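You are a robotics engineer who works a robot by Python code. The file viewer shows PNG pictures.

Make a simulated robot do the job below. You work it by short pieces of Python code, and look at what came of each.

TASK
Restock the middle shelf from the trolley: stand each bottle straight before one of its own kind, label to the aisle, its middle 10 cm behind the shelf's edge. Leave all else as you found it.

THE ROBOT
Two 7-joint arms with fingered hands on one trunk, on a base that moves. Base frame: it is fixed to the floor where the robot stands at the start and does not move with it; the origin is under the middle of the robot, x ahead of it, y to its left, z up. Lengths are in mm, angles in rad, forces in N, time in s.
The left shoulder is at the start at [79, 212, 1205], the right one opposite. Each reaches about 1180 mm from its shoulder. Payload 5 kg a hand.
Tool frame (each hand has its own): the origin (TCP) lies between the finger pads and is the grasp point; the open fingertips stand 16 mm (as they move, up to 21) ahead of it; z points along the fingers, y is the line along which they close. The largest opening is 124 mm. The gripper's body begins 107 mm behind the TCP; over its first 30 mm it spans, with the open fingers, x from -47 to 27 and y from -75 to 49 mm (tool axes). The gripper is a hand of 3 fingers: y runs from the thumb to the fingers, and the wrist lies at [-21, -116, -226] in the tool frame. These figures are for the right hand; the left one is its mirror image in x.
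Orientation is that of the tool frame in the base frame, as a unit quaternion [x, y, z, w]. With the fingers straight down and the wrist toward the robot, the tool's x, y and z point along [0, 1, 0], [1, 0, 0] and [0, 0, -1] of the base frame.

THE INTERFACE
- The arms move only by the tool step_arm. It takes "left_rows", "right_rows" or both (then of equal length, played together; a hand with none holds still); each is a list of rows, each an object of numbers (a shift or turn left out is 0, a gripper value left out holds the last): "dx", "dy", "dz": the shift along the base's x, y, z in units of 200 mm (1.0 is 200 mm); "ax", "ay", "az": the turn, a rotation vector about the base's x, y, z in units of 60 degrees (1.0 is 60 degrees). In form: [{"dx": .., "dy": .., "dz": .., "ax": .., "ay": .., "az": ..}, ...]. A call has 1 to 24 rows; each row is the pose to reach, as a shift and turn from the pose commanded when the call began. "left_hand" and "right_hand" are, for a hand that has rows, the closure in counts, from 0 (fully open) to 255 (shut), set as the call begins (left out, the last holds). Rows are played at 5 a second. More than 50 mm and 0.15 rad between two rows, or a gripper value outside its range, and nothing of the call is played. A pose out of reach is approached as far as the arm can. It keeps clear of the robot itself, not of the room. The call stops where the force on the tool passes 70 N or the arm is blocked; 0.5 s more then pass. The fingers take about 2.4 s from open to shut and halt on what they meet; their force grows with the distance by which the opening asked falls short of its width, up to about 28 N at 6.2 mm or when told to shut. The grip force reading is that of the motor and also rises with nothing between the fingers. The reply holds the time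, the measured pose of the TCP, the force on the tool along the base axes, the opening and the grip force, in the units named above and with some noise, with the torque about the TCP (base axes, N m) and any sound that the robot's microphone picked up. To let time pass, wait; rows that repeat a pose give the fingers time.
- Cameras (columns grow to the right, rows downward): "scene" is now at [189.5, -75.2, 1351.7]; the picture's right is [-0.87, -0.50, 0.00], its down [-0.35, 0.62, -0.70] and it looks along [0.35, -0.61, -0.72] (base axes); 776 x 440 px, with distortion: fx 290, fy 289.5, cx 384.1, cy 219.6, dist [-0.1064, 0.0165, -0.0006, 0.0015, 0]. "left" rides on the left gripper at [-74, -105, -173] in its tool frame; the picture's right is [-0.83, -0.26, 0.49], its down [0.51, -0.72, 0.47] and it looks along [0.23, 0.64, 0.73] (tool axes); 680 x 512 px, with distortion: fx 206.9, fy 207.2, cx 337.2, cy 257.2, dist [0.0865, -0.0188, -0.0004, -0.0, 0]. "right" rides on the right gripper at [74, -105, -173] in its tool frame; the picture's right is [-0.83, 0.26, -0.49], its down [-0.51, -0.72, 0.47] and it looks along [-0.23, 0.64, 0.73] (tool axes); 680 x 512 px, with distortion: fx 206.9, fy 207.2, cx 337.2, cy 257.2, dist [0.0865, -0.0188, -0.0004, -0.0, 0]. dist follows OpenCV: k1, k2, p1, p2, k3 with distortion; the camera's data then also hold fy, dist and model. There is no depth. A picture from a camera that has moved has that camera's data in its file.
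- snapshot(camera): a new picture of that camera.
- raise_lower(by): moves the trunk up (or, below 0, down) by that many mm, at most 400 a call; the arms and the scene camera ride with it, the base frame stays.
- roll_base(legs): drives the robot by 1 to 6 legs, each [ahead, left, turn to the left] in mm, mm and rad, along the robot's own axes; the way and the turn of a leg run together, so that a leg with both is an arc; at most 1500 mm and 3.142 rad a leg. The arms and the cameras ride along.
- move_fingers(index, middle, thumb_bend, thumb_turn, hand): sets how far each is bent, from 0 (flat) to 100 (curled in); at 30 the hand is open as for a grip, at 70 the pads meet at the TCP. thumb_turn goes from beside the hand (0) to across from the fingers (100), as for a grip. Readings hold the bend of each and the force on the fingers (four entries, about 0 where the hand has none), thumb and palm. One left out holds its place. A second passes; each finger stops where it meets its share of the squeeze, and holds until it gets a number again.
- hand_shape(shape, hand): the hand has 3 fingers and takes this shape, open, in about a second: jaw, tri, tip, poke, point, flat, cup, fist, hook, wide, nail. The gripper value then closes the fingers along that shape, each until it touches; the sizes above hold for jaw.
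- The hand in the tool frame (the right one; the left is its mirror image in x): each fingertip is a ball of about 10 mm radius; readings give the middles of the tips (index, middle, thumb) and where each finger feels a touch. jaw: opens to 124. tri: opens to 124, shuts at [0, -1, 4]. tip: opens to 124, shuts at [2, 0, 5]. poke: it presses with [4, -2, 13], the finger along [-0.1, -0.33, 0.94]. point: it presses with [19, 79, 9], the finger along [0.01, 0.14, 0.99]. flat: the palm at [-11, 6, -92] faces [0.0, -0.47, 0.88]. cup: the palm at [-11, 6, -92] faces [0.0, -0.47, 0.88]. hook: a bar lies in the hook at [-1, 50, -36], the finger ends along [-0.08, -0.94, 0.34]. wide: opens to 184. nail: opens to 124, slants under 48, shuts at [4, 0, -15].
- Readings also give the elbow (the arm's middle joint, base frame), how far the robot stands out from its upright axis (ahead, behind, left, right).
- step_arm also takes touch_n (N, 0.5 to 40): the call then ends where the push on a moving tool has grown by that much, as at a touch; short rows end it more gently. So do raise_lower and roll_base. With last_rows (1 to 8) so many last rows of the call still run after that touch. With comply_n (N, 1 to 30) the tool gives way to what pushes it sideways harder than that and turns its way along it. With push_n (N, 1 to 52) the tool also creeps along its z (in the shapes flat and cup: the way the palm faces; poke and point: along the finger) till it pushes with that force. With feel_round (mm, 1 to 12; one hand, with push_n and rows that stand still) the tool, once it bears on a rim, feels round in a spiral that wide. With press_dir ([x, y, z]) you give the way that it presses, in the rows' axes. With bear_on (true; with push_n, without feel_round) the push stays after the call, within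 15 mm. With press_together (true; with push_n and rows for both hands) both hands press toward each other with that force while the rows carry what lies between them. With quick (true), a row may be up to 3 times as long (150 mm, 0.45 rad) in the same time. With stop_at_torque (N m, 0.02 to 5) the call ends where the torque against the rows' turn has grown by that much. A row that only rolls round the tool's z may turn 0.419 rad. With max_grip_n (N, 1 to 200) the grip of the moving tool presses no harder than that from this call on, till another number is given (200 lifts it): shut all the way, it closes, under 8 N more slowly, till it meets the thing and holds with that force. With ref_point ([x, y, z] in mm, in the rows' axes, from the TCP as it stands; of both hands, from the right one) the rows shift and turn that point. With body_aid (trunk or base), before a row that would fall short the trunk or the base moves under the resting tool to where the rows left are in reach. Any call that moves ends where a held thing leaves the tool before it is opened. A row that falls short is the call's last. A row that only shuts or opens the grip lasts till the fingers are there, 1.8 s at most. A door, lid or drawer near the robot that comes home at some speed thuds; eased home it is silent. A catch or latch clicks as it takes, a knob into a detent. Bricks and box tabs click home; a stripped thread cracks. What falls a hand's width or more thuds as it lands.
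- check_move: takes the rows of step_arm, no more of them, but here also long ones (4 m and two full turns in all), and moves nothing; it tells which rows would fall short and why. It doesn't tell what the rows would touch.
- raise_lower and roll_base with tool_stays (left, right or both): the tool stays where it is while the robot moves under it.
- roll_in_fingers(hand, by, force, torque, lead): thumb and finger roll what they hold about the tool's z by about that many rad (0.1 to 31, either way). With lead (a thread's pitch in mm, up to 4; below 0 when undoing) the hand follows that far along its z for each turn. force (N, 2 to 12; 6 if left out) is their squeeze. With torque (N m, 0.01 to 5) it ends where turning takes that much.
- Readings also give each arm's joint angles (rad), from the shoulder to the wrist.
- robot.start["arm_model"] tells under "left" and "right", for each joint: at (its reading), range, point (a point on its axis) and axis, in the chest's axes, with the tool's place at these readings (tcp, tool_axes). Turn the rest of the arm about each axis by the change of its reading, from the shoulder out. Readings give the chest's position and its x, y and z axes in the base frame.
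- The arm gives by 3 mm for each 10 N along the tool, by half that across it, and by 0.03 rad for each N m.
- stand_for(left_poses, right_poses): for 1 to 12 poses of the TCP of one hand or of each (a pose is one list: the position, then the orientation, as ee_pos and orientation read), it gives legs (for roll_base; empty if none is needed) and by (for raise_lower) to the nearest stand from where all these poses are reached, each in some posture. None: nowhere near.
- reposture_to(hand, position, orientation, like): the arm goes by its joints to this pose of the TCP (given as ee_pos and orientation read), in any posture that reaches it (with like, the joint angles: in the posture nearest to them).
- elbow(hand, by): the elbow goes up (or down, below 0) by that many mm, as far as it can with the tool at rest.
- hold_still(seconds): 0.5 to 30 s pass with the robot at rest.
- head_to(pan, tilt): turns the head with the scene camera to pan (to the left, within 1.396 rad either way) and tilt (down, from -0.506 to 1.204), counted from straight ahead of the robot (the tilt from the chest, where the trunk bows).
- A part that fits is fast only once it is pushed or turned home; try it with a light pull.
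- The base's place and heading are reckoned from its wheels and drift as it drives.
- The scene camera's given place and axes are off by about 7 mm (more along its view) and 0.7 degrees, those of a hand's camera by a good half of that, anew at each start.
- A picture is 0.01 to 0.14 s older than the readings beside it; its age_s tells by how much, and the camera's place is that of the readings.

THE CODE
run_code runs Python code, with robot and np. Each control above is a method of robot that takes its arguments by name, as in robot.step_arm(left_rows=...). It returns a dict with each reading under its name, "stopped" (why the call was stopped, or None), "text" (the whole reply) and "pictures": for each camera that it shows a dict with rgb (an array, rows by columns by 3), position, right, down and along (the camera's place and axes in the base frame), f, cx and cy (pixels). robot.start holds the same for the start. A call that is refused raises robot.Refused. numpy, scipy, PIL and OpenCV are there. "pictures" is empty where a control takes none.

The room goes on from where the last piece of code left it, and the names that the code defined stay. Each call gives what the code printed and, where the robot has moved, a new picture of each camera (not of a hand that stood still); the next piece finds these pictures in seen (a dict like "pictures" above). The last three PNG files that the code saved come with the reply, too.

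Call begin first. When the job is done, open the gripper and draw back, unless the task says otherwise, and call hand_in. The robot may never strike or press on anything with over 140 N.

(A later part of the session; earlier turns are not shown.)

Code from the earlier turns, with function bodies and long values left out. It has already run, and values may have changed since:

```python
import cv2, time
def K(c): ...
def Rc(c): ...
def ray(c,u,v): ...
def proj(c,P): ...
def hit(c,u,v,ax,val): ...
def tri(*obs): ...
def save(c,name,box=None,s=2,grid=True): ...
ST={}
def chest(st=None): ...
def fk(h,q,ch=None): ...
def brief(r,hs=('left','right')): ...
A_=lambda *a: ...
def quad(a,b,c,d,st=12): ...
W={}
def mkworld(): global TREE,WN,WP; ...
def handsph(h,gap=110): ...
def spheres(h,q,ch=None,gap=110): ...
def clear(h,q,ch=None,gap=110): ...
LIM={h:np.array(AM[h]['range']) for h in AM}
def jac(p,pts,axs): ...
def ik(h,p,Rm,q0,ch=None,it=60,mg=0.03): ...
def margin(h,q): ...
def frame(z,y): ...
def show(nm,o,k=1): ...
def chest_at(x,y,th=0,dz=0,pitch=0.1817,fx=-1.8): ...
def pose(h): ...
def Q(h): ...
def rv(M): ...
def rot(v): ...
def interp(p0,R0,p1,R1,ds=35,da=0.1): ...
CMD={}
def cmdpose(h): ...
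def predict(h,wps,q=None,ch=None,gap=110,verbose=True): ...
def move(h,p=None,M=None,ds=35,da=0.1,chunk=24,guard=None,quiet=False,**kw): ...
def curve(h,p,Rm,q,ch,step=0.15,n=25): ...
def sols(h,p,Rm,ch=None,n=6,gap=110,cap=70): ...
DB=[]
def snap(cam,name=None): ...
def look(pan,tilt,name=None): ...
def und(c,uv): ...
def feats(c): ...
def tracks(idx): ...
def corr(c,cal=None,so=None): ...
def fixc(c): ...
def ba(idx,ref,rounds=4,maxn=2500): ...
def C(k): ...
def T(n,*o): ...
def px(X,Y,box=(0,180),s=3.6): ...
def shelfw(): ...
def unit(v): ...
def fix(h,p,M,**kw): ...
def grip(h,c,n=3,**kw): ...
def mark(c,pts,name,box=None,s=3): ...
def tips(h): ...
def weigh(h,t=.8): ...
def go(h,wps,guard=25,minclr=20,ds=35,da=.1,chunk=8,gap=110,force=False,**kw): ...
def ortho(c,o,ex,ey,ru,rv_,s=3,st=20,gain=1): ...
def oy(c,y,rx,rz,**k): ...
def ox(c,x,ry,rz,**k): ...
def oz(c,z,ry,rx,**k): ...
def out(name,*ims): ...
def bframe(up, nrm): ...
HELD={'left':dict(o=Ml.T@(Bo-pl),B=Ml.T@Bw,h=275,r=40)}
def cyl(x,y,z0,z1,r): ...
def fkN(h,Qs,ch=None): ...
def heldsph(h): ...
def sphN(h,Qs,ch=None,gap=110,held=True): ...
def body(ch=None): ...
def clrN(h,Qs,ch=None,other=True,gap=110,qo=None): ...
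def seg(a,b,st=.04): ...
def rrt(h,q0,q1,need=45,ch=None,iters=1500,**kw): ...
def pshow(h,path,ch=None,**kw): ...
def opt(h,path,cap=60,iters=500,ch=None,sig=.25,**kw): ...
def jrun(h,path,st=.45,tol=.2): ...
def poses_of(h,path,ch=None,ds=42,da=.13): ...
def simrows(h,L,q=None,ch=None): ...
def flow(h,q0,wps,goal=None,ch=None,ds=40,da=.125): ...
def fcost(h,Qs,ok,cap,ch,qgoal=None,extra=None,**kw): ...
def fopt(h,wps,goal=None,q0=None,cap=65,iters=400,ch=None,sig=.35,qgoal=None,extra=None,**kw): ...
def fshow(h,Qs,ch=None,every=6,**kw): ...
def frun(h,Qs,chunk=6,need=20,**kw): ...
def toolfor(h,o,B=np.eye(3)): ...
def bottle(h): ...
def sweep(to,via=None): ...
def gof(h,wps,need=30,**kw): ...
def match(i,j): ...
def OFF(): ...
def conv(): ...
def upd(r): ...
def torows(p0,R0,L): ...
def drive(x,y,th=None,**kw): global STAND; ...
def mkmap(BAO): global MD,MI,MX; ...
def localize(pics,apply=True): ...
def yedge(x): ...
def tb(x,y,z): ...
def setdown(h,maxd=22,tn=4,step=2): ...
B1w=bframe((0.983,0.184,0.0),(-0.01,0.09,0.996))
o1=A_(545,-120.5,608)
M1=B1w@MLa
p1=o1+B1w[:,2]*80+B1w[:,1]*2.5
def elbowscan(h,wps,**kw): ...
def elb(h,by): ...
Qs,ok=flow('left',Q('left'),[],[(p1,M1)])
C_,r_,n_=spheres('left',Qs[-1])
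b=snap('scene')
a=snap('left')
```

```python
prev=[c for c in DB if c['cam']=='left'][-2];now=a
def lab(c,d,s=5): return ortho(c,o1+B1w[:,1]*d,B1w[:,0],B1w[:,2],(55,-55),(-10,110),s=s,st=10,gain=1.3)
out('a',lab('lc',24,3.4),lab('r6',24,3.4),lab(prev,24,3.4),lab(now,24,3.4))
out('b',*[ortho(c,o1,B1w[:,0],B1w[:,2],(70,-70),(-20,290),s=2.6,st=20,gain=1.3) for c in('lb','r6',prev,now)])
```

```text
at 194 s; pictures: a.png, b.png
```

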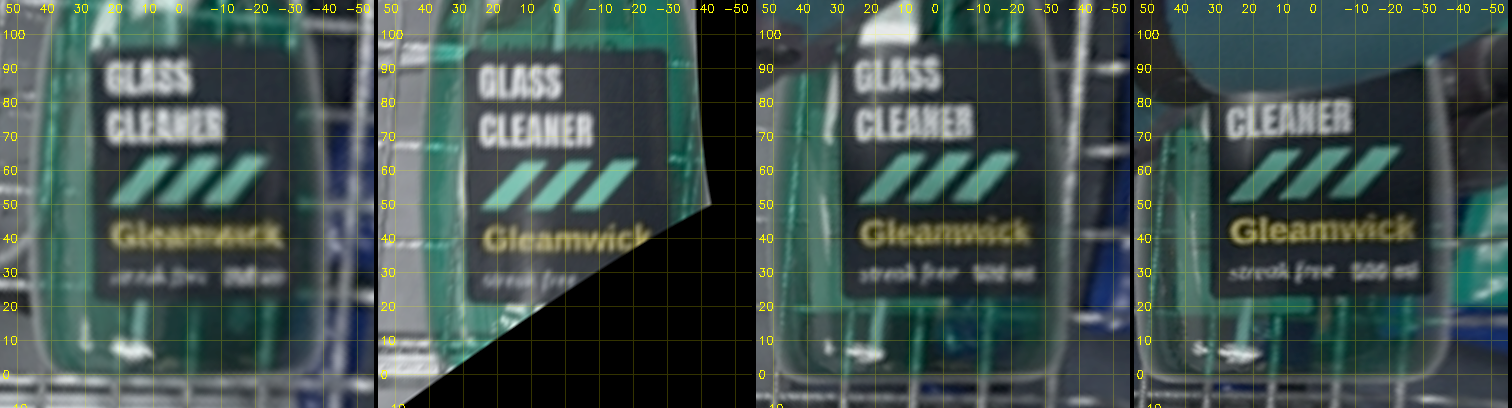

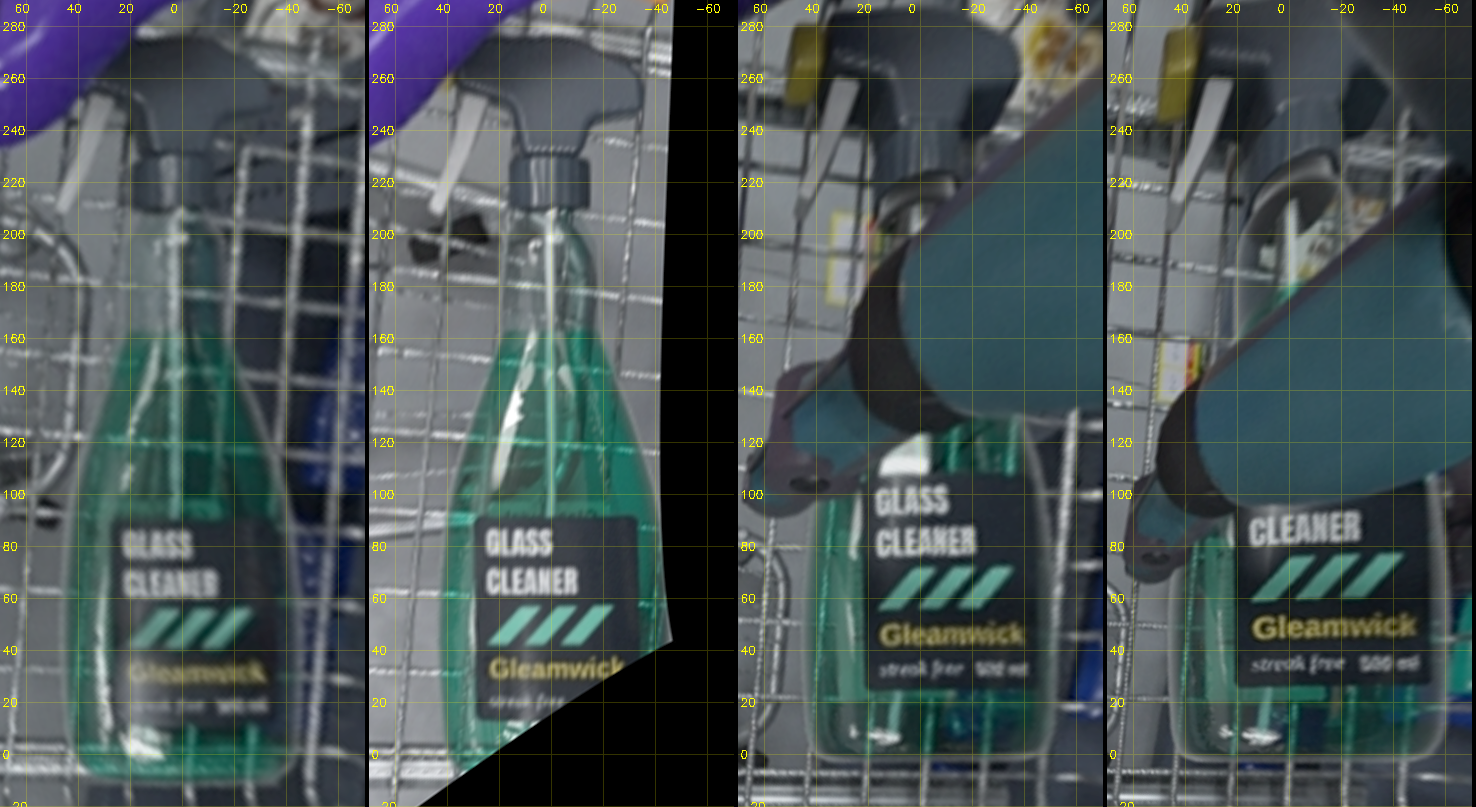

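```python
pl,Ml=pose('left')
HELD['left']=dict(o=Ml.T@(o1+B1w[:,2]*1-pl),B=Ml.T@B1w,h=274,r=30)
move('left',p1+A_(0,0,12),M1,ds=4);weigh('left',.5)
a=snap('left');save(a,'a',(130,180,530,500),3)
if ST['left_finger_gap']>68:
    M2=rot([0,0,-.175])@M1;p2=p1+A_(-15,-8,14)
    move('left',p2,M2,ds=4,da=.03,touch_n=4);weigh('left',.5)
    a=snap('left');save(a,'b',(130,180,530,500),3)
    b=snap('scene')
```

```text
t 194.7 stopped None base [132.5, 214.4, -0.7948] chest [126.9, 217.3, 1369.9] trunk [-550.0, 14.0]
left [621.7, -106.5, 623.3] [0.9948, 0.0915, 0.0046, 0.0449] F [0.2, -0.6, -5.4] T [0.02, 0.02, 0.0] gap 72.6 gf 28.2 ff [17.4, 9.3, 0.1, 0.0, 28.6, 0.1] 
   q [1.281, 0.675, -2.164, 1.578, -0.262, -0.454, 1.789] elb [728.6, 299.9, 1171.8]
   clr 19 hand-front
left F [-0.3, 0.0, -5.3] T [0.0, 0.0, -0.02] gap 72.6 ff [17.5, 9.3, 0.0, 0.0, 28.5, 0.1] [621.8, -106.7, 623.5]
t 197.0 stopped None base [132.5, 214.4, -0.7948] chest [126.8, 217.3, 1370.0] trunk [-550.0, 14.0]
left [607.4, -113.6, 626.7] [0.9989, 0.0066, 0.0016, 0.046] F [0.5, -0.6, -5.9] T [0.0, 0.04, 0.03] gap 72.6 gf 27.7 ff [17.4, 9.2, 0.0, 0.0, 28.5, 0.0] 
   q [1.299, 0.661, -2.176, 1.557, -0.314, -0.326, 1.73] elb [728.6, 293.4, 1175.7]
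   clr 14 hand-front
left F [0.2, -0.1, -5.0] T [0.0, 0.02, -0.01] gap 72.6 ff [17.5, 9.3, 0.0, 0.1, 28.6, 0.1] [607.5, -113.7, 626.7]
at 197 s; pictures: scene, left, a.png, b.png
```

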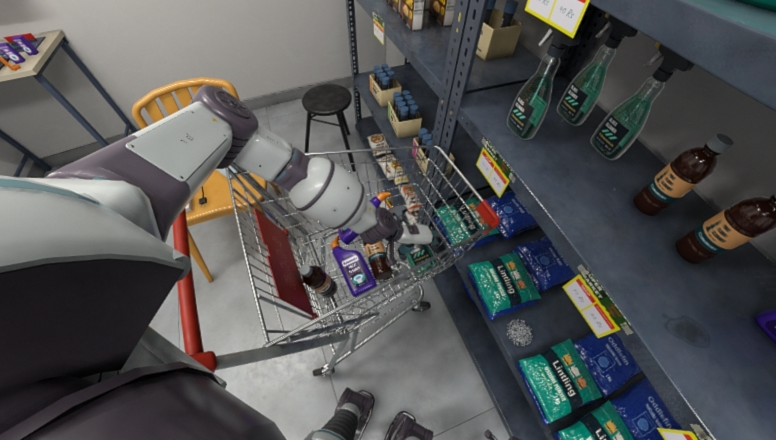

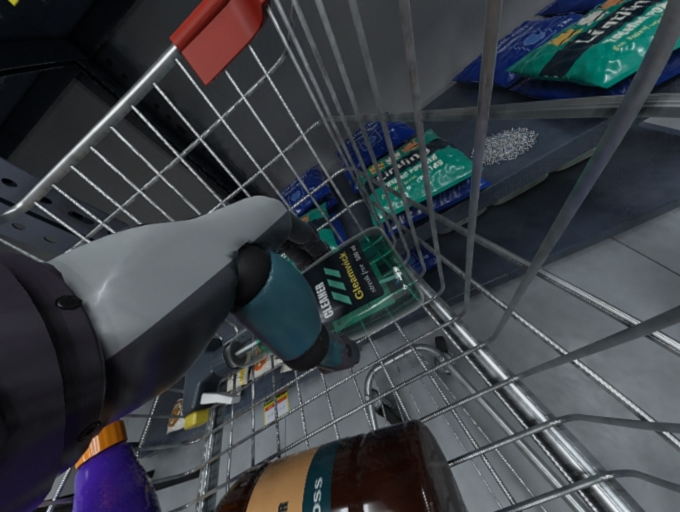

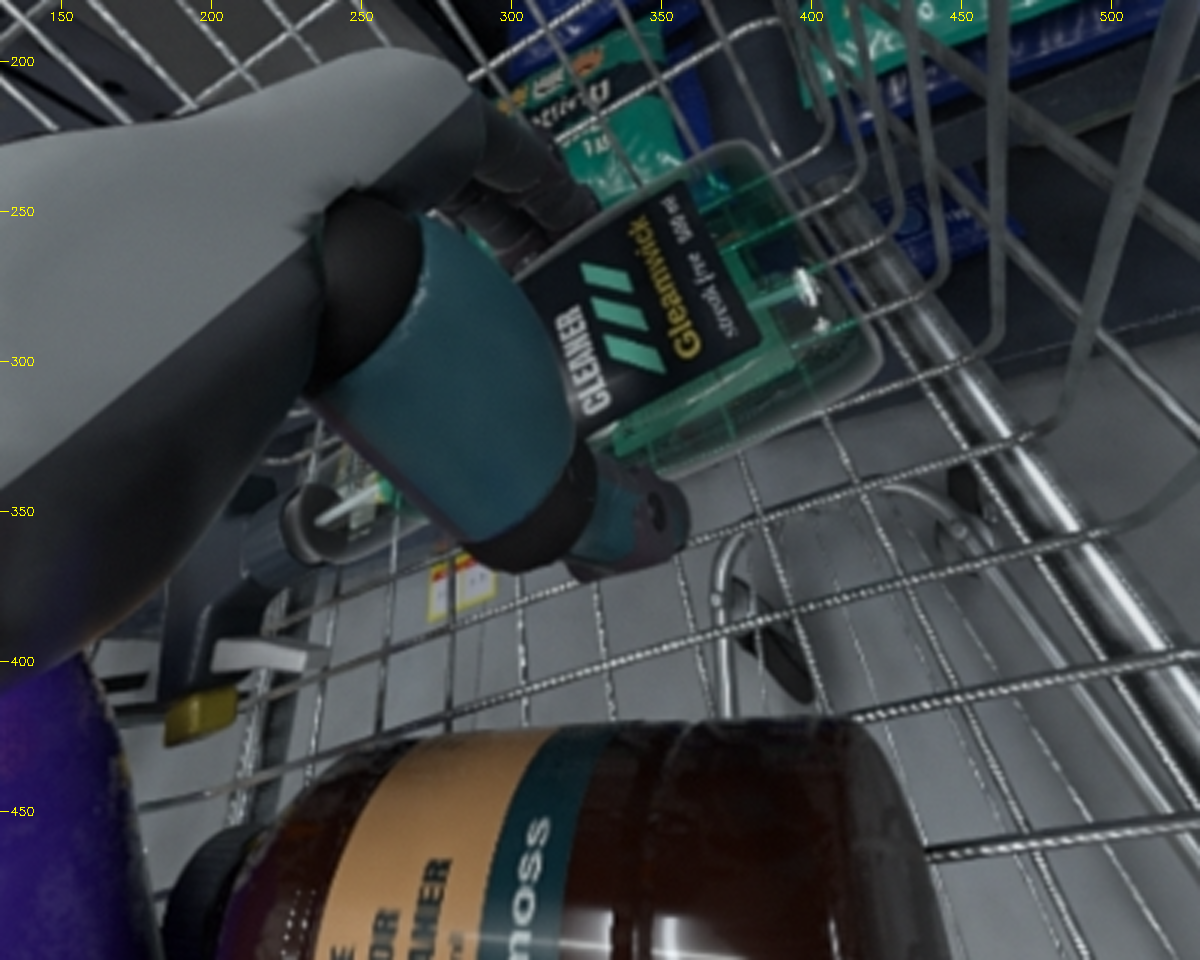

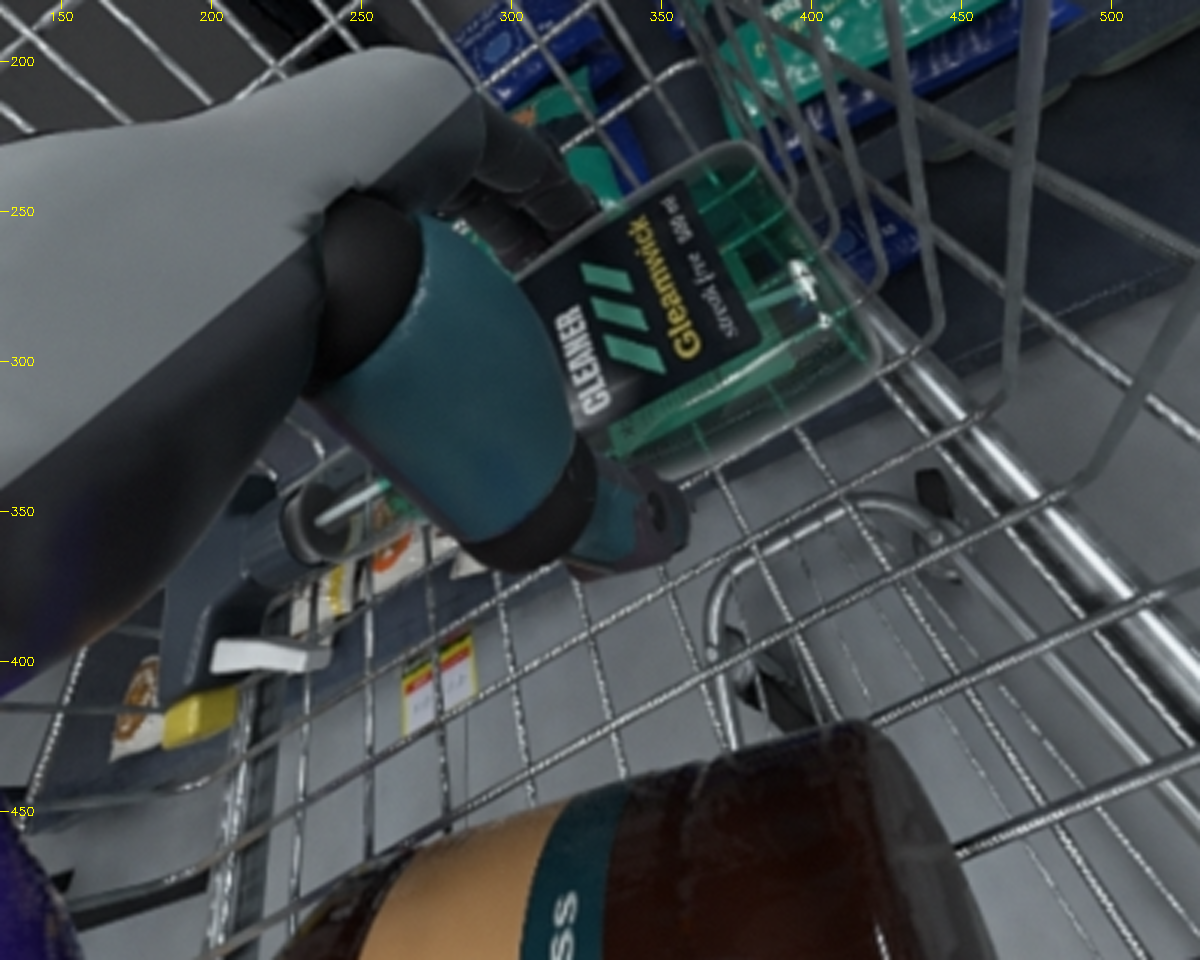

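```python
if move('left',p2+A_(-4,-6,110),M2,ds=8,touch_n=3):
    gof('left',[(p2+A_(30,30,260),M2)],need=10,ds=20)
weigh('left',.5)
xs=544;ys=yedge(xs)-100
pre=tb(515,-170,1045)
show('pre',sols('left',*pre,n=8),3);show('slot',sols('left',*tb(xs,ys,1012),n=8),3)
Qs,ok=flow('left',Q('left'),[],[pre,tb(515,ys,1040),tb(xs,ys,1012)]);print(ok);fshow('left',Qs,every=3)
```

```text
t 202.4 stopped None base [132.5, 214.4, -0.7948] chest [126.6, 217.4, 1370.4] trunk [-550.0, 14.0]
left [603.2, -120.1, 734.3] [0.9989, 0.0066, 0.0016, 0.046] F [0.3, -0.2, -5.5] T [-0.02, 0.01, 0.01] gap 72.4 gf 28.0 ff [17.4, 9.2, 0.0, 0.0, 28.2, 0.1] 
   q [1.545, 0.714, -2.297, 1.799, -0.093, -0.403, 1.621] elb [755.1, 292.2, 1268.2]
   clr 35 cam-near
plan ok True clr 23 margin 0.05 q [ 1.96  0.83 -2.52  2.04  0.12 -0.34  1.54] elb [ 769.  347. 1411.]
t 204.6 stopped None base [132.5, 214.3, -0.7948] chest [128.1, 216.1, 1369.3] trunk [-550.0, 14.0]
left [636.3, -85.0, 883.3] [0.9989, 0.0066, 0.0016, 0.046] F [-0.2, -0.2, -4.9] T [0.01, 0.03, -0.03] gap 72.2 gf 28.0 ff [17.1, 9.2, 0.1, 0.0, 28.0, 0.0] 
   q [1.785, 0.953, -2.26, 2.047, 0.459, -0.403, 1.07] elb [770.2, 396.1, 1353.1]
   clr 125 hand-near
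left F [-0.3, 0.7, -5.4] T [0.01, 0.03, -0.01] gap 72.2 ff [17.2, 9.1, 0.0, 0.0, 28.1, 0.0] [636.2, -84.9, 883.7]
pre clr 77 fore-handle (hand 155 hand-mid) q [ 1.02  1.07 -1.25  2.16 -0.23  0.36 -0.26] elb [ 722.  488. 1200.]
pre clr 25 fore-near (hand 155 hand-mid) q [ 0.34 -0.33  0.31  2.16  1.35 -1.87 -2.51] elb [264. 174. 921.]
slot clr 74 upper-rear (hand 19 hand-G2) q [ 0.97  0.51 -0.98  1.62 -0.88  0.57  0.25] elb [ 665.  267. 1075.]
slot clr 67 upper-rear (hand 19 hand-G2) q [ 0.94  0.5  -0.94  1.62  2.21 -0.6  -2.86] elb [ 657.  266. 1065.]
True
0 clr 39 [ 1.79  0.95 -2.26  2.05  0.46 -0.4   1.07] tcp [638. -85. 885.] elb [ 770.  396. 1353.]
3 clr 65 [ 1.67  1.04 -2.11  2.16  0.09 -0.43  1.02] tcp [ 616. -100.  927.] elb [ 763.  436. 1325.]
6 clr 69 [ 1.54  1.1  -1.97  2.22 -0.26 -0.38  0.98] tcp [ 594. -114.  969.] elb [ 754.  465. 1301.]
9 clr 88 [ 1.37  1.13 -1.78  2.25 -0.65 -0.26  0.98] tcp [ 572. -129. 1011.] elb [ 742.  489. 1271.]
12 clr 65 [ 0.9   1.12 -1.22  2.24 -1.18  0.01  1.11] tcp [ 551. -144. 1053.] elb [ 707.  520. 1193.]
15 clr -18 [ 0.51  0.92 -0.68  2.2  -1.09  0.42  0.67] tcp [ 529. -159. 1095.] elb [ 644.  517. 1084.]
18 clr -48 [ 0.59  0.78 -0.67  2.1  -1.08  0.6   0.48] tcp [ 514. -207. 1123.] elb [ 640.  452. 1050.]
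21 clr 13 [ 0.78  0.57 -0.79  1.88 -1.17  0.61  0.52] tcp [ 514. -323. 1120.] elb [ 642.  334. 1037.]
24 clr 13 [ 0.86  0.43 -0.8   1.66 -1.15  0.67  0.44] tcp [ 529. -401. 1104.] elb [ 626.  259. 1033.]
25 clr -1 [ 0.84  0.42 -0.78  1.62 -1.13  0.7   0.39] tcp [ 543. -401. 1090.] elb [ 622.  260. 1029.]
min clr -48 at 18 minmargin 0.26 maxstep 0.34
at 205 s; pictures: scene, left
```

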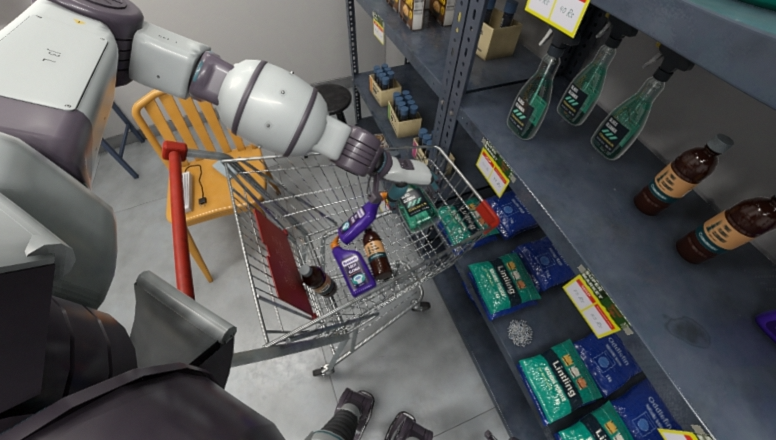

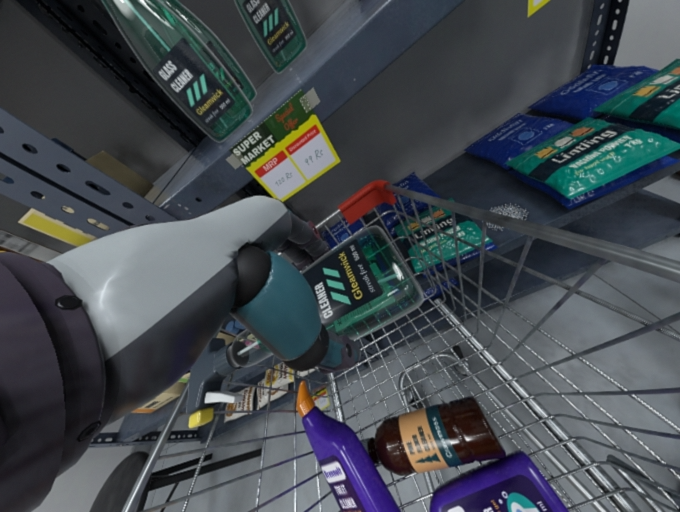

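```python
def plan_to(h,goal,after,wps,iters=250,cap=60,q0=None,ch=None,**kw):
    def extra(Qs):
        Q2,ok=flow(h,Qs[-1],[],after,ch)
        if len(Q2)<2: return 0
        C_,r_=sphN(h,Q2,ch);d=(TREE.query(C_[:,:13].reshape(-1,3))[0].reshape(len(Q2),13)-r_[:13]).min(1);v=np.maximum(0,cap+10-d)
        mg=np.minimum(Q2-LIM[h][:,0],LIM[h][:,1]-Q2);mg[:,[1,3]]+=.12
        return v.max()*.5+(0 if ok else 50)+np.maximum(0,.35-mg).max()*30+np.maximum(0,np.abs(np.diff(Q2,axis=0))-.2).sum()*15
    t0=time.time();Qs,ok,w,best=fopt(h,wps,goal=goal,iters=iters,cap=cap,extra=extra,q0=q0,ch=ch,**kw)
    print('t %.0f cost %.1f ok'%(time.time()-t0,best),ok);fshow(h,Qs,ch,every=4)
    if after:
        Q2,ok=flow(h,Qs[-1],[],after,ch);print('after',ok);fshow(h,Q2,ch,every=4)
    return Qs
cv=curve('left',*pre,A_(1.02,1.07,-1.25,2.16,-0.23,0.36,-0.26),None,n=12)
for q in cv[::2]: print(q.round(2),fk('left',q)[2][3].round(0))
Qs=plan_to('left',[pre],[tb(515,ys,1040),tb(xs,ys,1012)],[A_(1.6,1.1,-2,2.15,.3,-.1,.2),A_(1.5,1.1,-1.8,2.16,.3,.45,-.7)],iters=300)
```

```text
[ 1.02  1.07 -1.25  2.16 -0.23  0.36 -0.26] [ 722.  489. 1201.]
[ 0.91  1.05 -1.12  2.16 -0.41  0.38 -0.09] [ 710.  492. 1176.]
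[ 0.8   1.01 -0.99  2.16 -0.59  0.42  0.07] [ 696.  496. 1150.]
[ 0.69  0.97 -0.85  2.16 -0.76  0.47  0.22] [ 678.  498. 1120.]
[ 0.58  0.9  -0.7   2.16 -0.93  0.54  0.36] [ 654.  496. 1085.]
[ 0.48  0.81 -0.55  2.16 -1.08  0.65  0.47] [ 621.  490. 1045.]
[ 0.39  0.68 -0.41  2.16 -1.22  0.78  0.57] [ 579.  474. 1001.]
[ 1.13  1.08 -1.39  2.16 -0.05  0.35 -0.42] [ 731.  482. 1222.]
[ 1.24  1.09 -1.52  2.16  0.13  0.36 -0.59] [ 740.  475. 1244.]
[ 1.36  1.09 -1.66  2.16  0.31  0.37 -0.75] [ 748.  467. 1266.]
[ 1.48  1.08 -1.8   2.16  0.48  0.39 -0.9 ] [ 754.  457. 1290.]
[ 1.61  1.06 -1.95  2.16  0.65  0.43 -1.05] [ 761.  445. 1316.]
[ 1.74  1.02 -2.11  2.16  0.8   0.48 -1.18] [ 766.  429. 1345.]
t 22 cost 14.2 ok True
0 clr 39 [ 1.79  0.95 -2.26  2.05  0.46 -0.4   1.07] tcp [638. -85. 885.] elb [ 770.  396. 1353.]
4 clr 105 [ 1.77  1.08 -2.12  2.1   0.26 -0.04  0.96] tcp [ 601. -120.  994.] elb [ 762.  452. 1352.]
8 clr 86 [ 1.61  1.18 -1.87  2.03  0.18  0.43  0.74] tcp [ 601. -116. 1077.] elb [ 747.  499. 1324.]
12 clr 107 [ 1.44  1.19 -1.68  2.08  0.18  0.47  0.28] tcp [ 578. -127. 1107.] elb [ 741.  508. 1298.]
16 clr 94 [ 1.27  1.14 -1.52  2.14  0.11  0.39 -0.18] tcp [ 542. -151. 1116.] elb [ 738.  495. 1260.]
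19 clr 101 [ 1.16  1.08 -1.42  2.16  0.01  0.35 -0.47] tcp [ 514. -168. 1123.] elb [ 734.  480. 1229.]
min clr 39 at 0 minmargin 0.31 maxstep 0.12
after True
0 clr 101 [ 1.16  1.08 -1.42  2.16  0.01  0.35 -0.47] tcp [ 514. -168. 1123.] elb [ 734.  480. 1229.]
4 clr 29 [ 1.3   0.77 -1.48  1.88 -0.01  0.32 -0.39] tcp [ 514. -323. 1120.] elb [ 745.  326. 1206.]
8 clr -1 [ 1.31  0.61 -1.49  1.62 -0.02  0.42 -0.39] tcp [ 543. -401. 1090.] elb [ 730.  255. 1192.]
min clr -1 at 8 minmargin 0.35 maxstep 0.09
at 205 s; pictures: none, as the robot has not moved
```

```python
if frun('left',Qs,need=20):
    fix('left',*pre);weigh('left',.5)
    a=snap('left');b=look(0.1,0.65);localize([b],False)
    o,B=bottle('left');print(o,rv(B))
    out('a',oy(a,o[1],(600,430),(1020,1350),s=2.6,gain=1.3),oy(b,o[1],(600,430),(1020,1350),s=2.6,gain=1.3),oy(b,o[1]+24,(600,430),(1020,1350),s=2.6,gain=1.3))
    mark(a,[[o,o+B[:,2]*274]],'b',(130,180,530,500),3)
```

```text
t 211.5 stopped None base [132.5, 214.3, -0.7948] chest [127.0, 216.1, 1368.8] trunk [-550.0, 14.0]
left [515.1, -166.9, 1123.8] [0.5023, -0.4977, 0.5033, 0.4967] F [0.3, 0.0, -4.4] T [-0.04, 0.01, -0.01] gap 71.1 gf 27.8 ff [17.0, 8.2, 0.0, 0.0, 27.1, 0.0] 
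   q [1.173, 1.089, -1.433, 2.166, 0.019, 0.351, -0.482] elb [735.9, 481.5, 1231.2]
   clr [103.] dq [ 0.01  0.01 -0.01  0.    0.01 -0.   -0.01]
left F [0.5, 0.3, -4.6] T [-0.02, 0.03, 0.01] gap 71.1 ff [17.2, 8.2, 0.0, 0.0, 27.2, 0.0] [515.6, -169.9, 1123.7]
loc [ 5.8 -2.5 25.6] was [ 5.9 -2.8 25.2] inl 305 of 408 med 0.26
[ 516.404 -171.223 1045.335] [ 0.003 -0.     0.009]
at 214 s; pictures: scene, left, a.png, b.png
```

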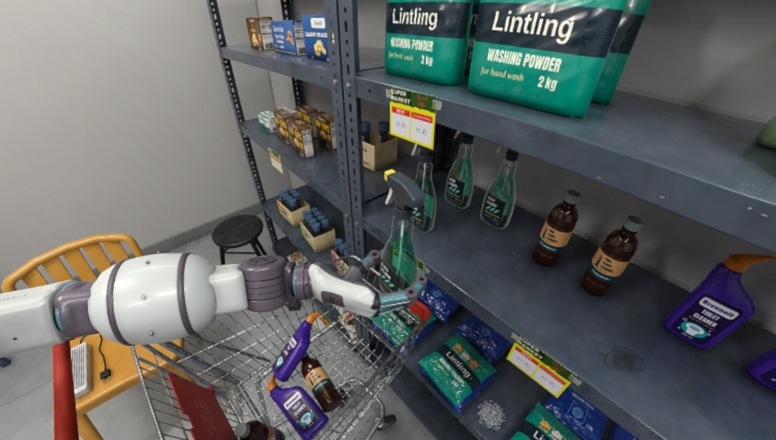

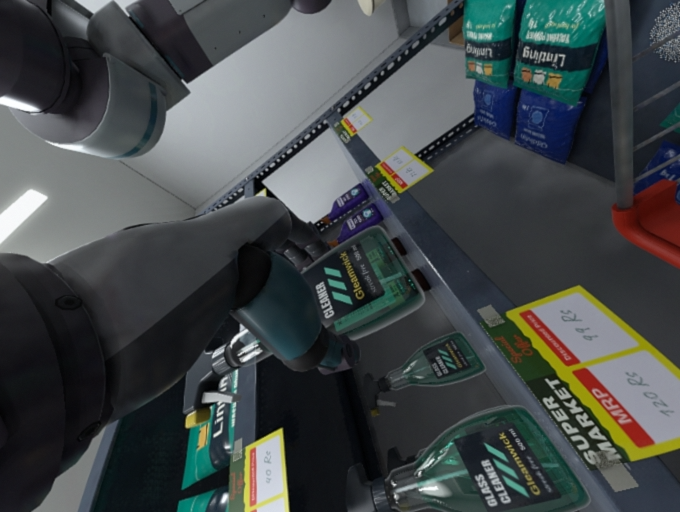

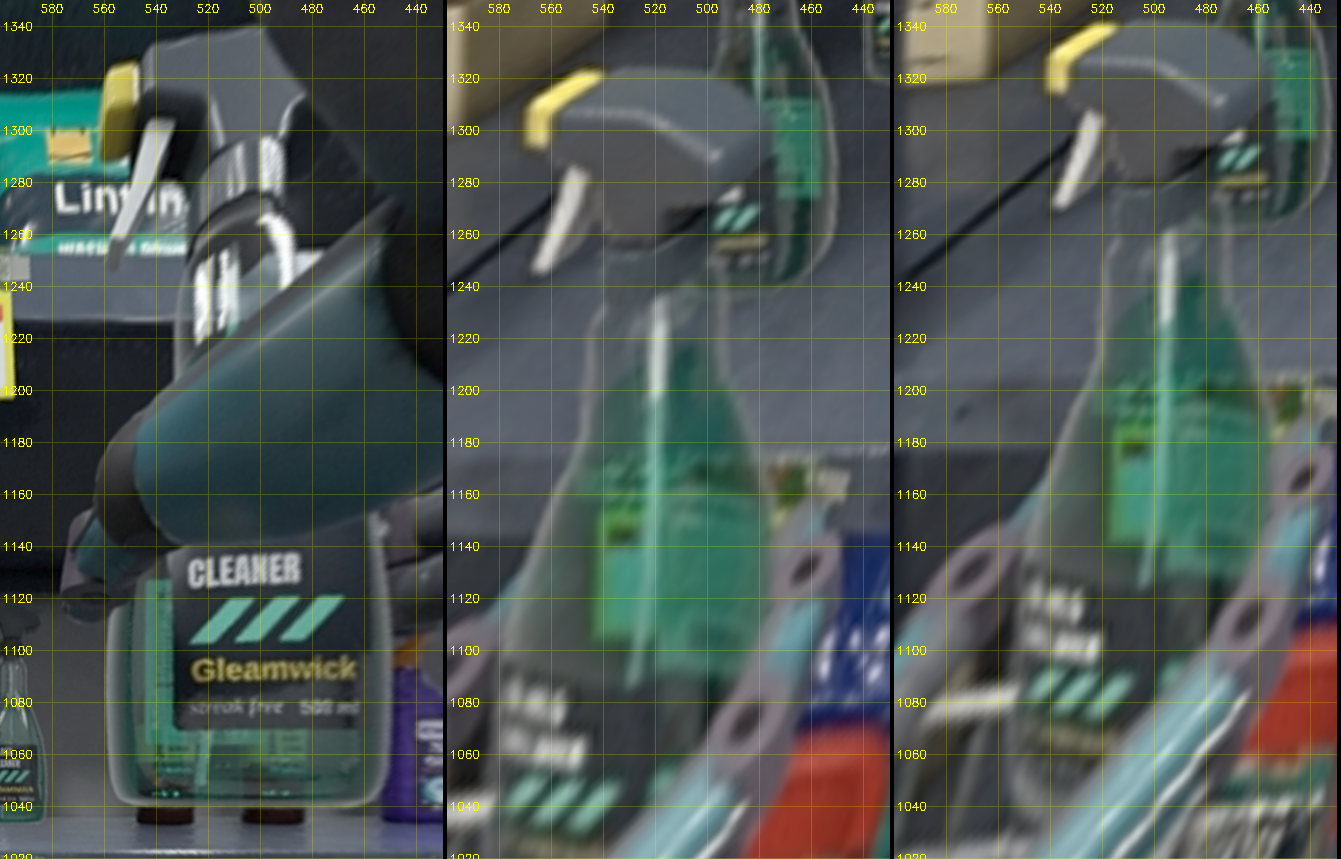

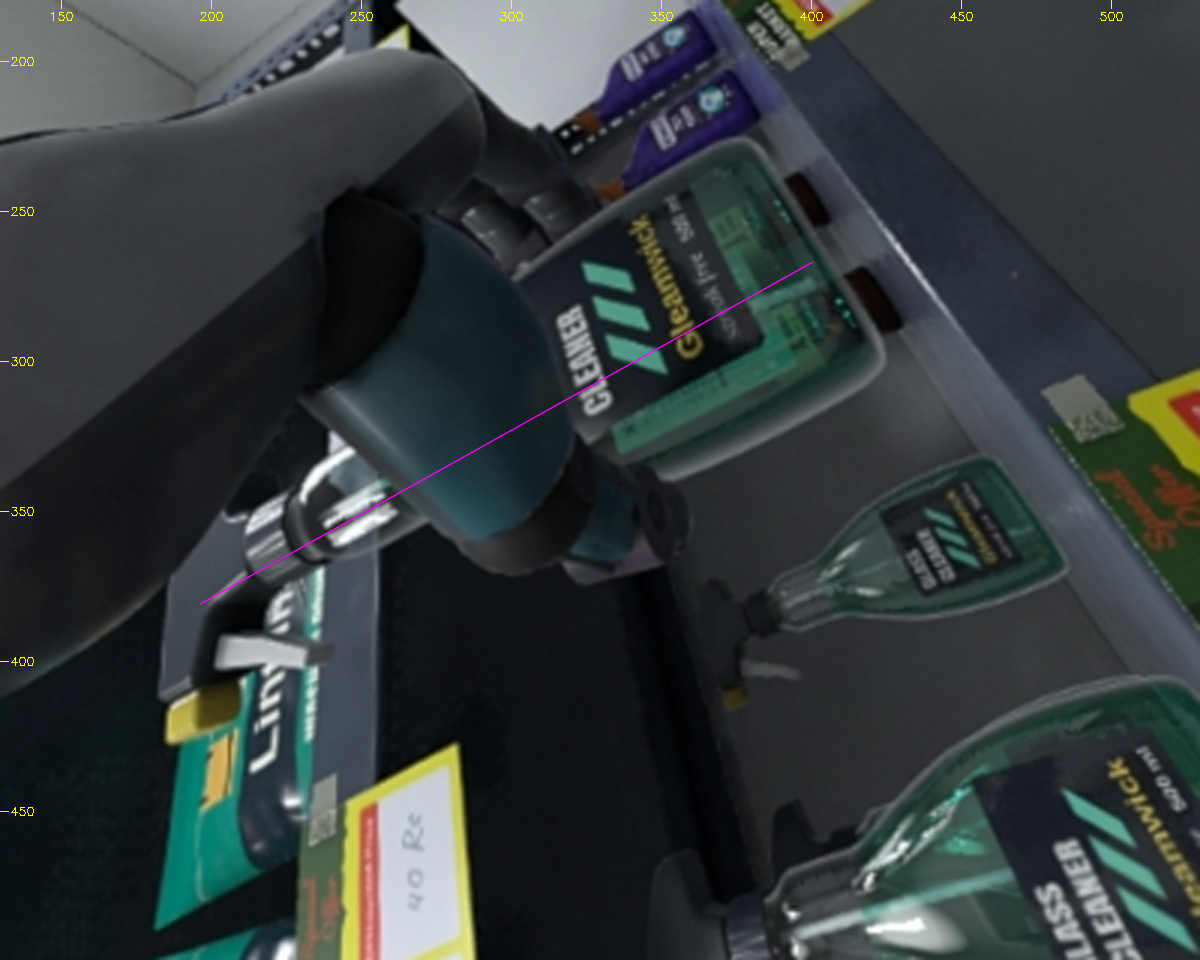

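```python
xs=544;ys=yedge(xs)-100
if gof('left',[tb(510,-230,1040),tb(510,ys,1035),tb(xs,ys,1026)],need=8,ds=20,gap=85):
    fix('left',*tb(xs,ys,1024));weigh('left',.5)
    setdown('left')
    a=snap('left');b=snap('scene')
    out('a',oy(a,ys,(640,450),(990,1330),s=2.5,gain=1.3),oy(b,ys,(640,450),(990,1330),s=2.5,gain=1.3))
```

```text
plan ok True clr 13 margin 0.35 q [ 1.34  0.62 -1.5   1.63  0.01  0.41 -0.38] elb [ 734.  255. 1203.]
t 220.1 stopped None base [132.6, 214.4, -0.7948] chest [127.2, 217.9, 1369.8] trunk [-550.0, 14.0]
left [542.3, -399.8, 1104.9] [0.5013, -0.4987, 0.5023, 0.4977] F [0.2, -1.1, -5.3] T [-0.02, 0.01, 0.0] gap 71.1 gf 28.3 ff [16.8, 8.1, 0.0, 0.0, 26.9, 0.0] 
   q [1.342, 0.621, -1.515, 1.632, 0.028, 0.415, -0.401] elb [732.6, 258.7, 1208.2]
   clr 20 hand-G2
left F [0.2, 0.2, -5.0] T [-0.02, -0.02, 0.03] gap 71.2 ff [16.1, 9.1, 0.1, 0.0, 27.0, 0.0] [544.1, -402.4, 1101.7]
stopped: stopped in row 8 (left hand): the force on the tool changed by as much as was asked; the commanded pose now lies on the row's line, as far along as the tool got
left F [-0.4, 0.0, -3.3] T [-0.03, 0.14, 0.0] gap 71.2 ff [16.6, 9.5, 0.1, 0.1, 26.9, 0.0] [544.7, -402.0, 1089.8]
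base [ 545.2 -403.5 1011.4] tilt [0.002 0.003 0.008]
at 224 s; pictures: scene, left, a.png
```

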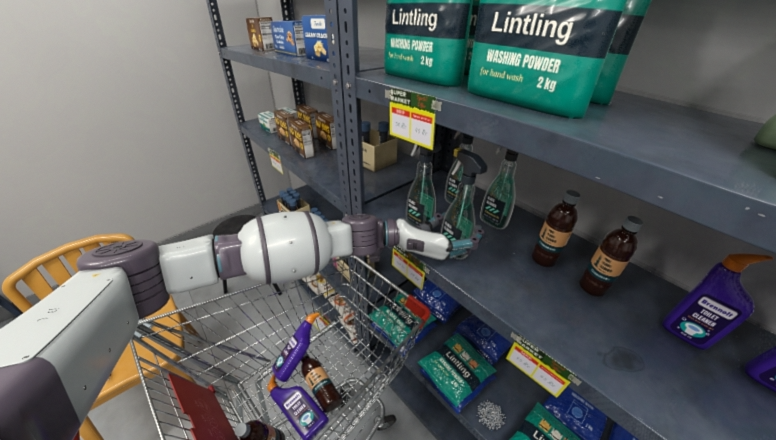

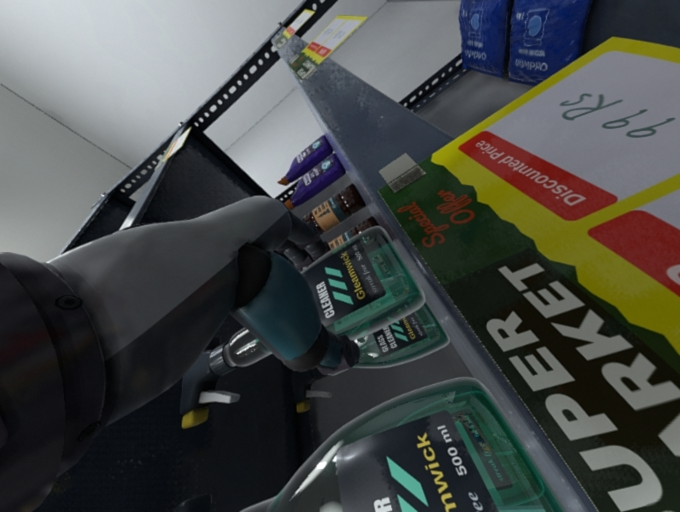

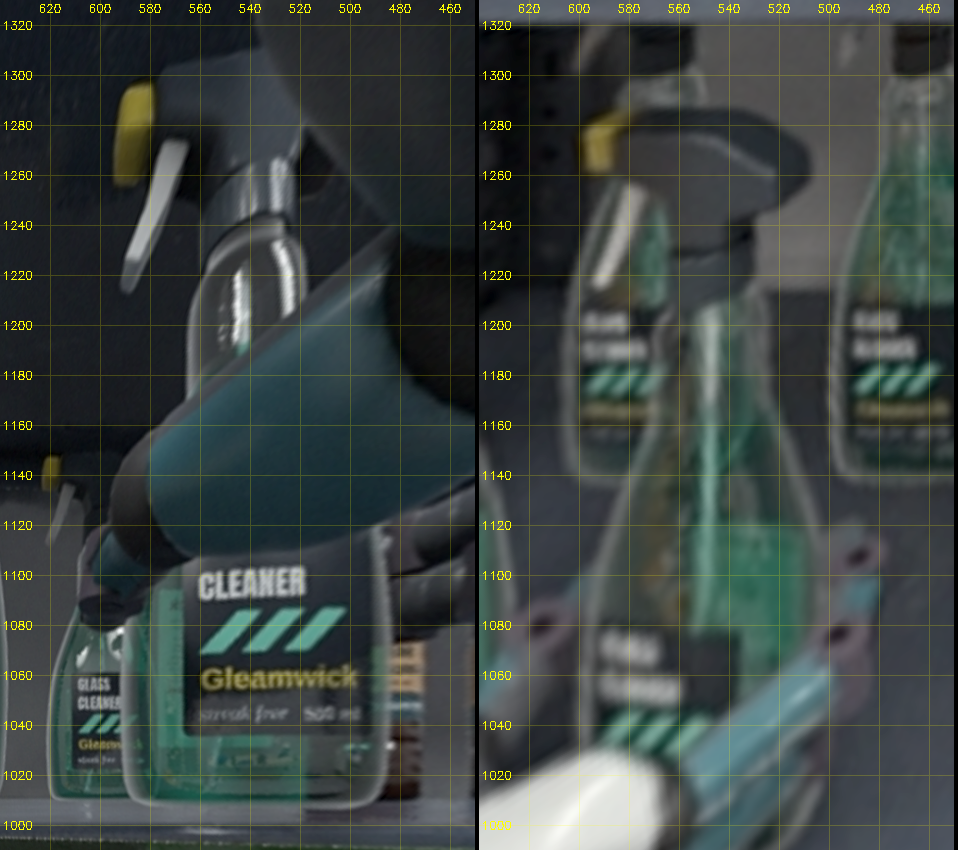

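```python
def release(h,steps,back=170,dz=.7):
    upd(robot.step_arm(**{h+'_rows':[dict(dz=-dz/200)]*2}));weigh(h,.5)
    for c in steps:
        r=upd(robot.step_arm(**{h+'_rows':[{}]*2,h+'_hand':c}))
    print('gap',ST[h+'_finger_gap'],ST[h+'_finger forces'],ST[h+'_fingertips'])
    p,M=pose(h);HELD.pop(h);CMD.clear();d=-M[:,2].copy();d[2]=0;d=unit(d)
    if move(h,p+d*60+A_(0,0,3),M,ds=10,touch_n=3,quiet=True): return gof(h,[(p+d*back+A_(0,0,35),M)],ds=25,need=10,gap=90)
release('left',[95,70,45],200)
robot.hold_still(seconds=.5)
a=snap('left');b=snap('scene')
out('a',oy(a,ys,(740,450),(990,1330),s=2.5,gain=1.3),oy(b,ys,(740,450),(990,1330),s=2.5,gain=1.3))
```

```text
left F [0.7, 0.5, -1.5] T [-0.07, 0.0, 0.0] gap 71.2 ff [16.1, 9.0, 0.0, 0.1, 27.8, 0.0] [544.9, -401.9, 1090.0]
gap 102.8 [0.0, 0.0, 0.1, 0.1, 0.0, 0.0] [[-9.1, 60.3, 4.9], [15.7, 61.1, 5.4], [0.5, -61.5, 3.9]]
plan ok True clr 47 margin 0.45 q [ 1.24  1.03 -1.46  2.06  0.03  0.4  -0.45] elb [ 742.  451. 1234.]
t 233.7 stopped None base [132.5, 214.3, -0.7948] chest [126.6, 215.3, 1369.6] trunk [-550.0, 14.0]
left [541.5, -203.4, 1125.0] [0.5036, -0.4979, 0.5015, 0.497] F [-0.4, -0.4, 0.5] T [0.0, 0.0, -0.01] gap 102.8 gf 0.0 ff [0.0, 0.0, 0.0, 0.1, 0.0, 0.0] 
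   q [1.239, 1.03, -1.468, 2.059, 0.03, 0.398, -0.452] elb [740.8, 450.8, 1235.4]
   clr 114 fore-handle
at 234 s; pictures: scene, left, a.png
```

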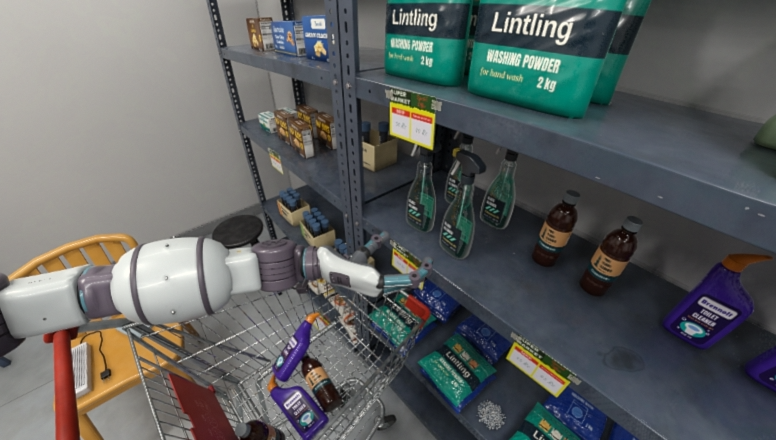

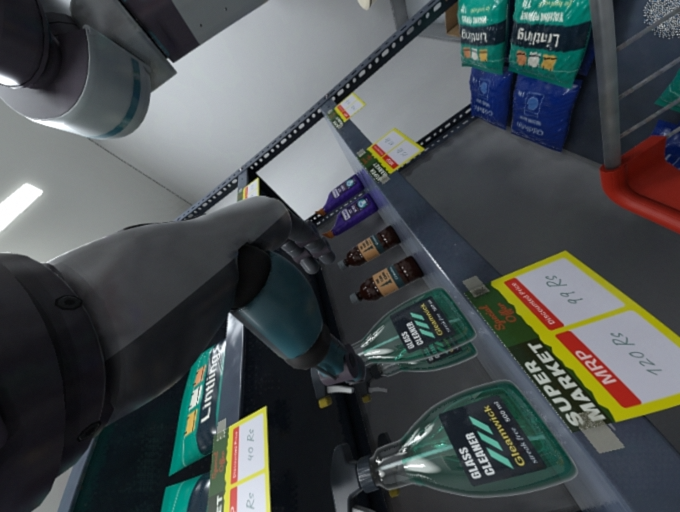

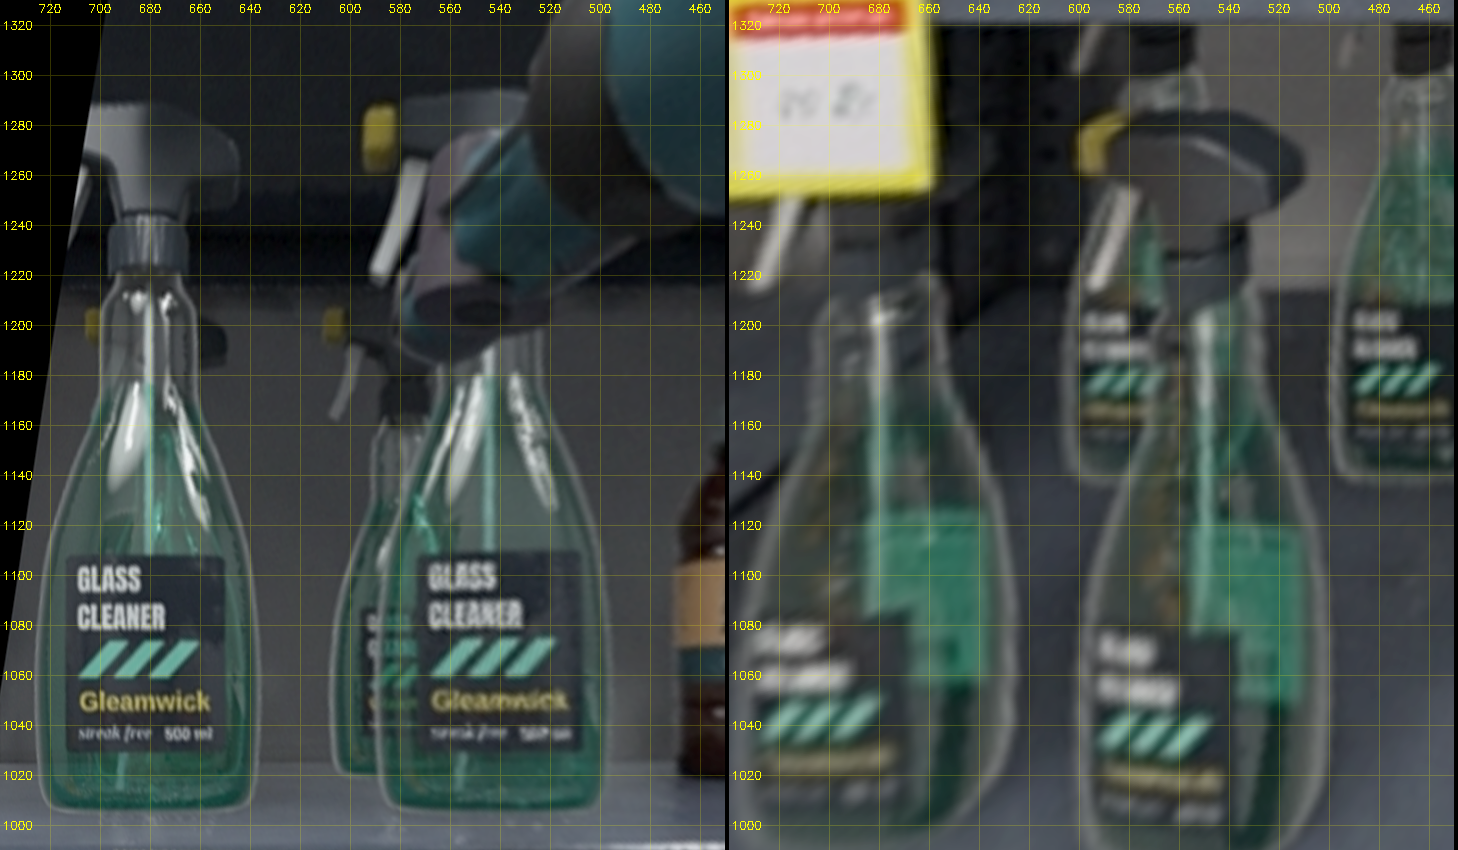

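```python
W['G1']=cyl(545,-398,1010,1285,42);mkworld()
B2w=bframe((0.161,-0.873,0.461),(0.461,0.479,0.747));o2=A_(773.4,109,591.9)
def bo(c,o,B,d,ru=(70,-70),rv_=(-20,260),s=2.6,gain=1.3,st=20): return ortho(c,o+B[:,1]*d,B[:,0],B[:,2],ru,rv_,s=s,st=st,gain=gain)
out('a',*[bo(c,o2,B2w,22) for c in('r5','r6','lb','r0')])
out('b',*[bo(c,o2,B2w,0) for c in('r6','lb','r0','r3')])
# edge-on views (plane through the axis, across the thickness)
out('c',*[ortho(c,o2-B2w[:,0]*35,B2w[:,1],B2w[:,2],(70,-70),(-20,260),s=2.6,gain=1.3) for c in('r7','lc','s9','s2')])
```

```text
at 234 s; pictures: a.png, b.png, c.png
```

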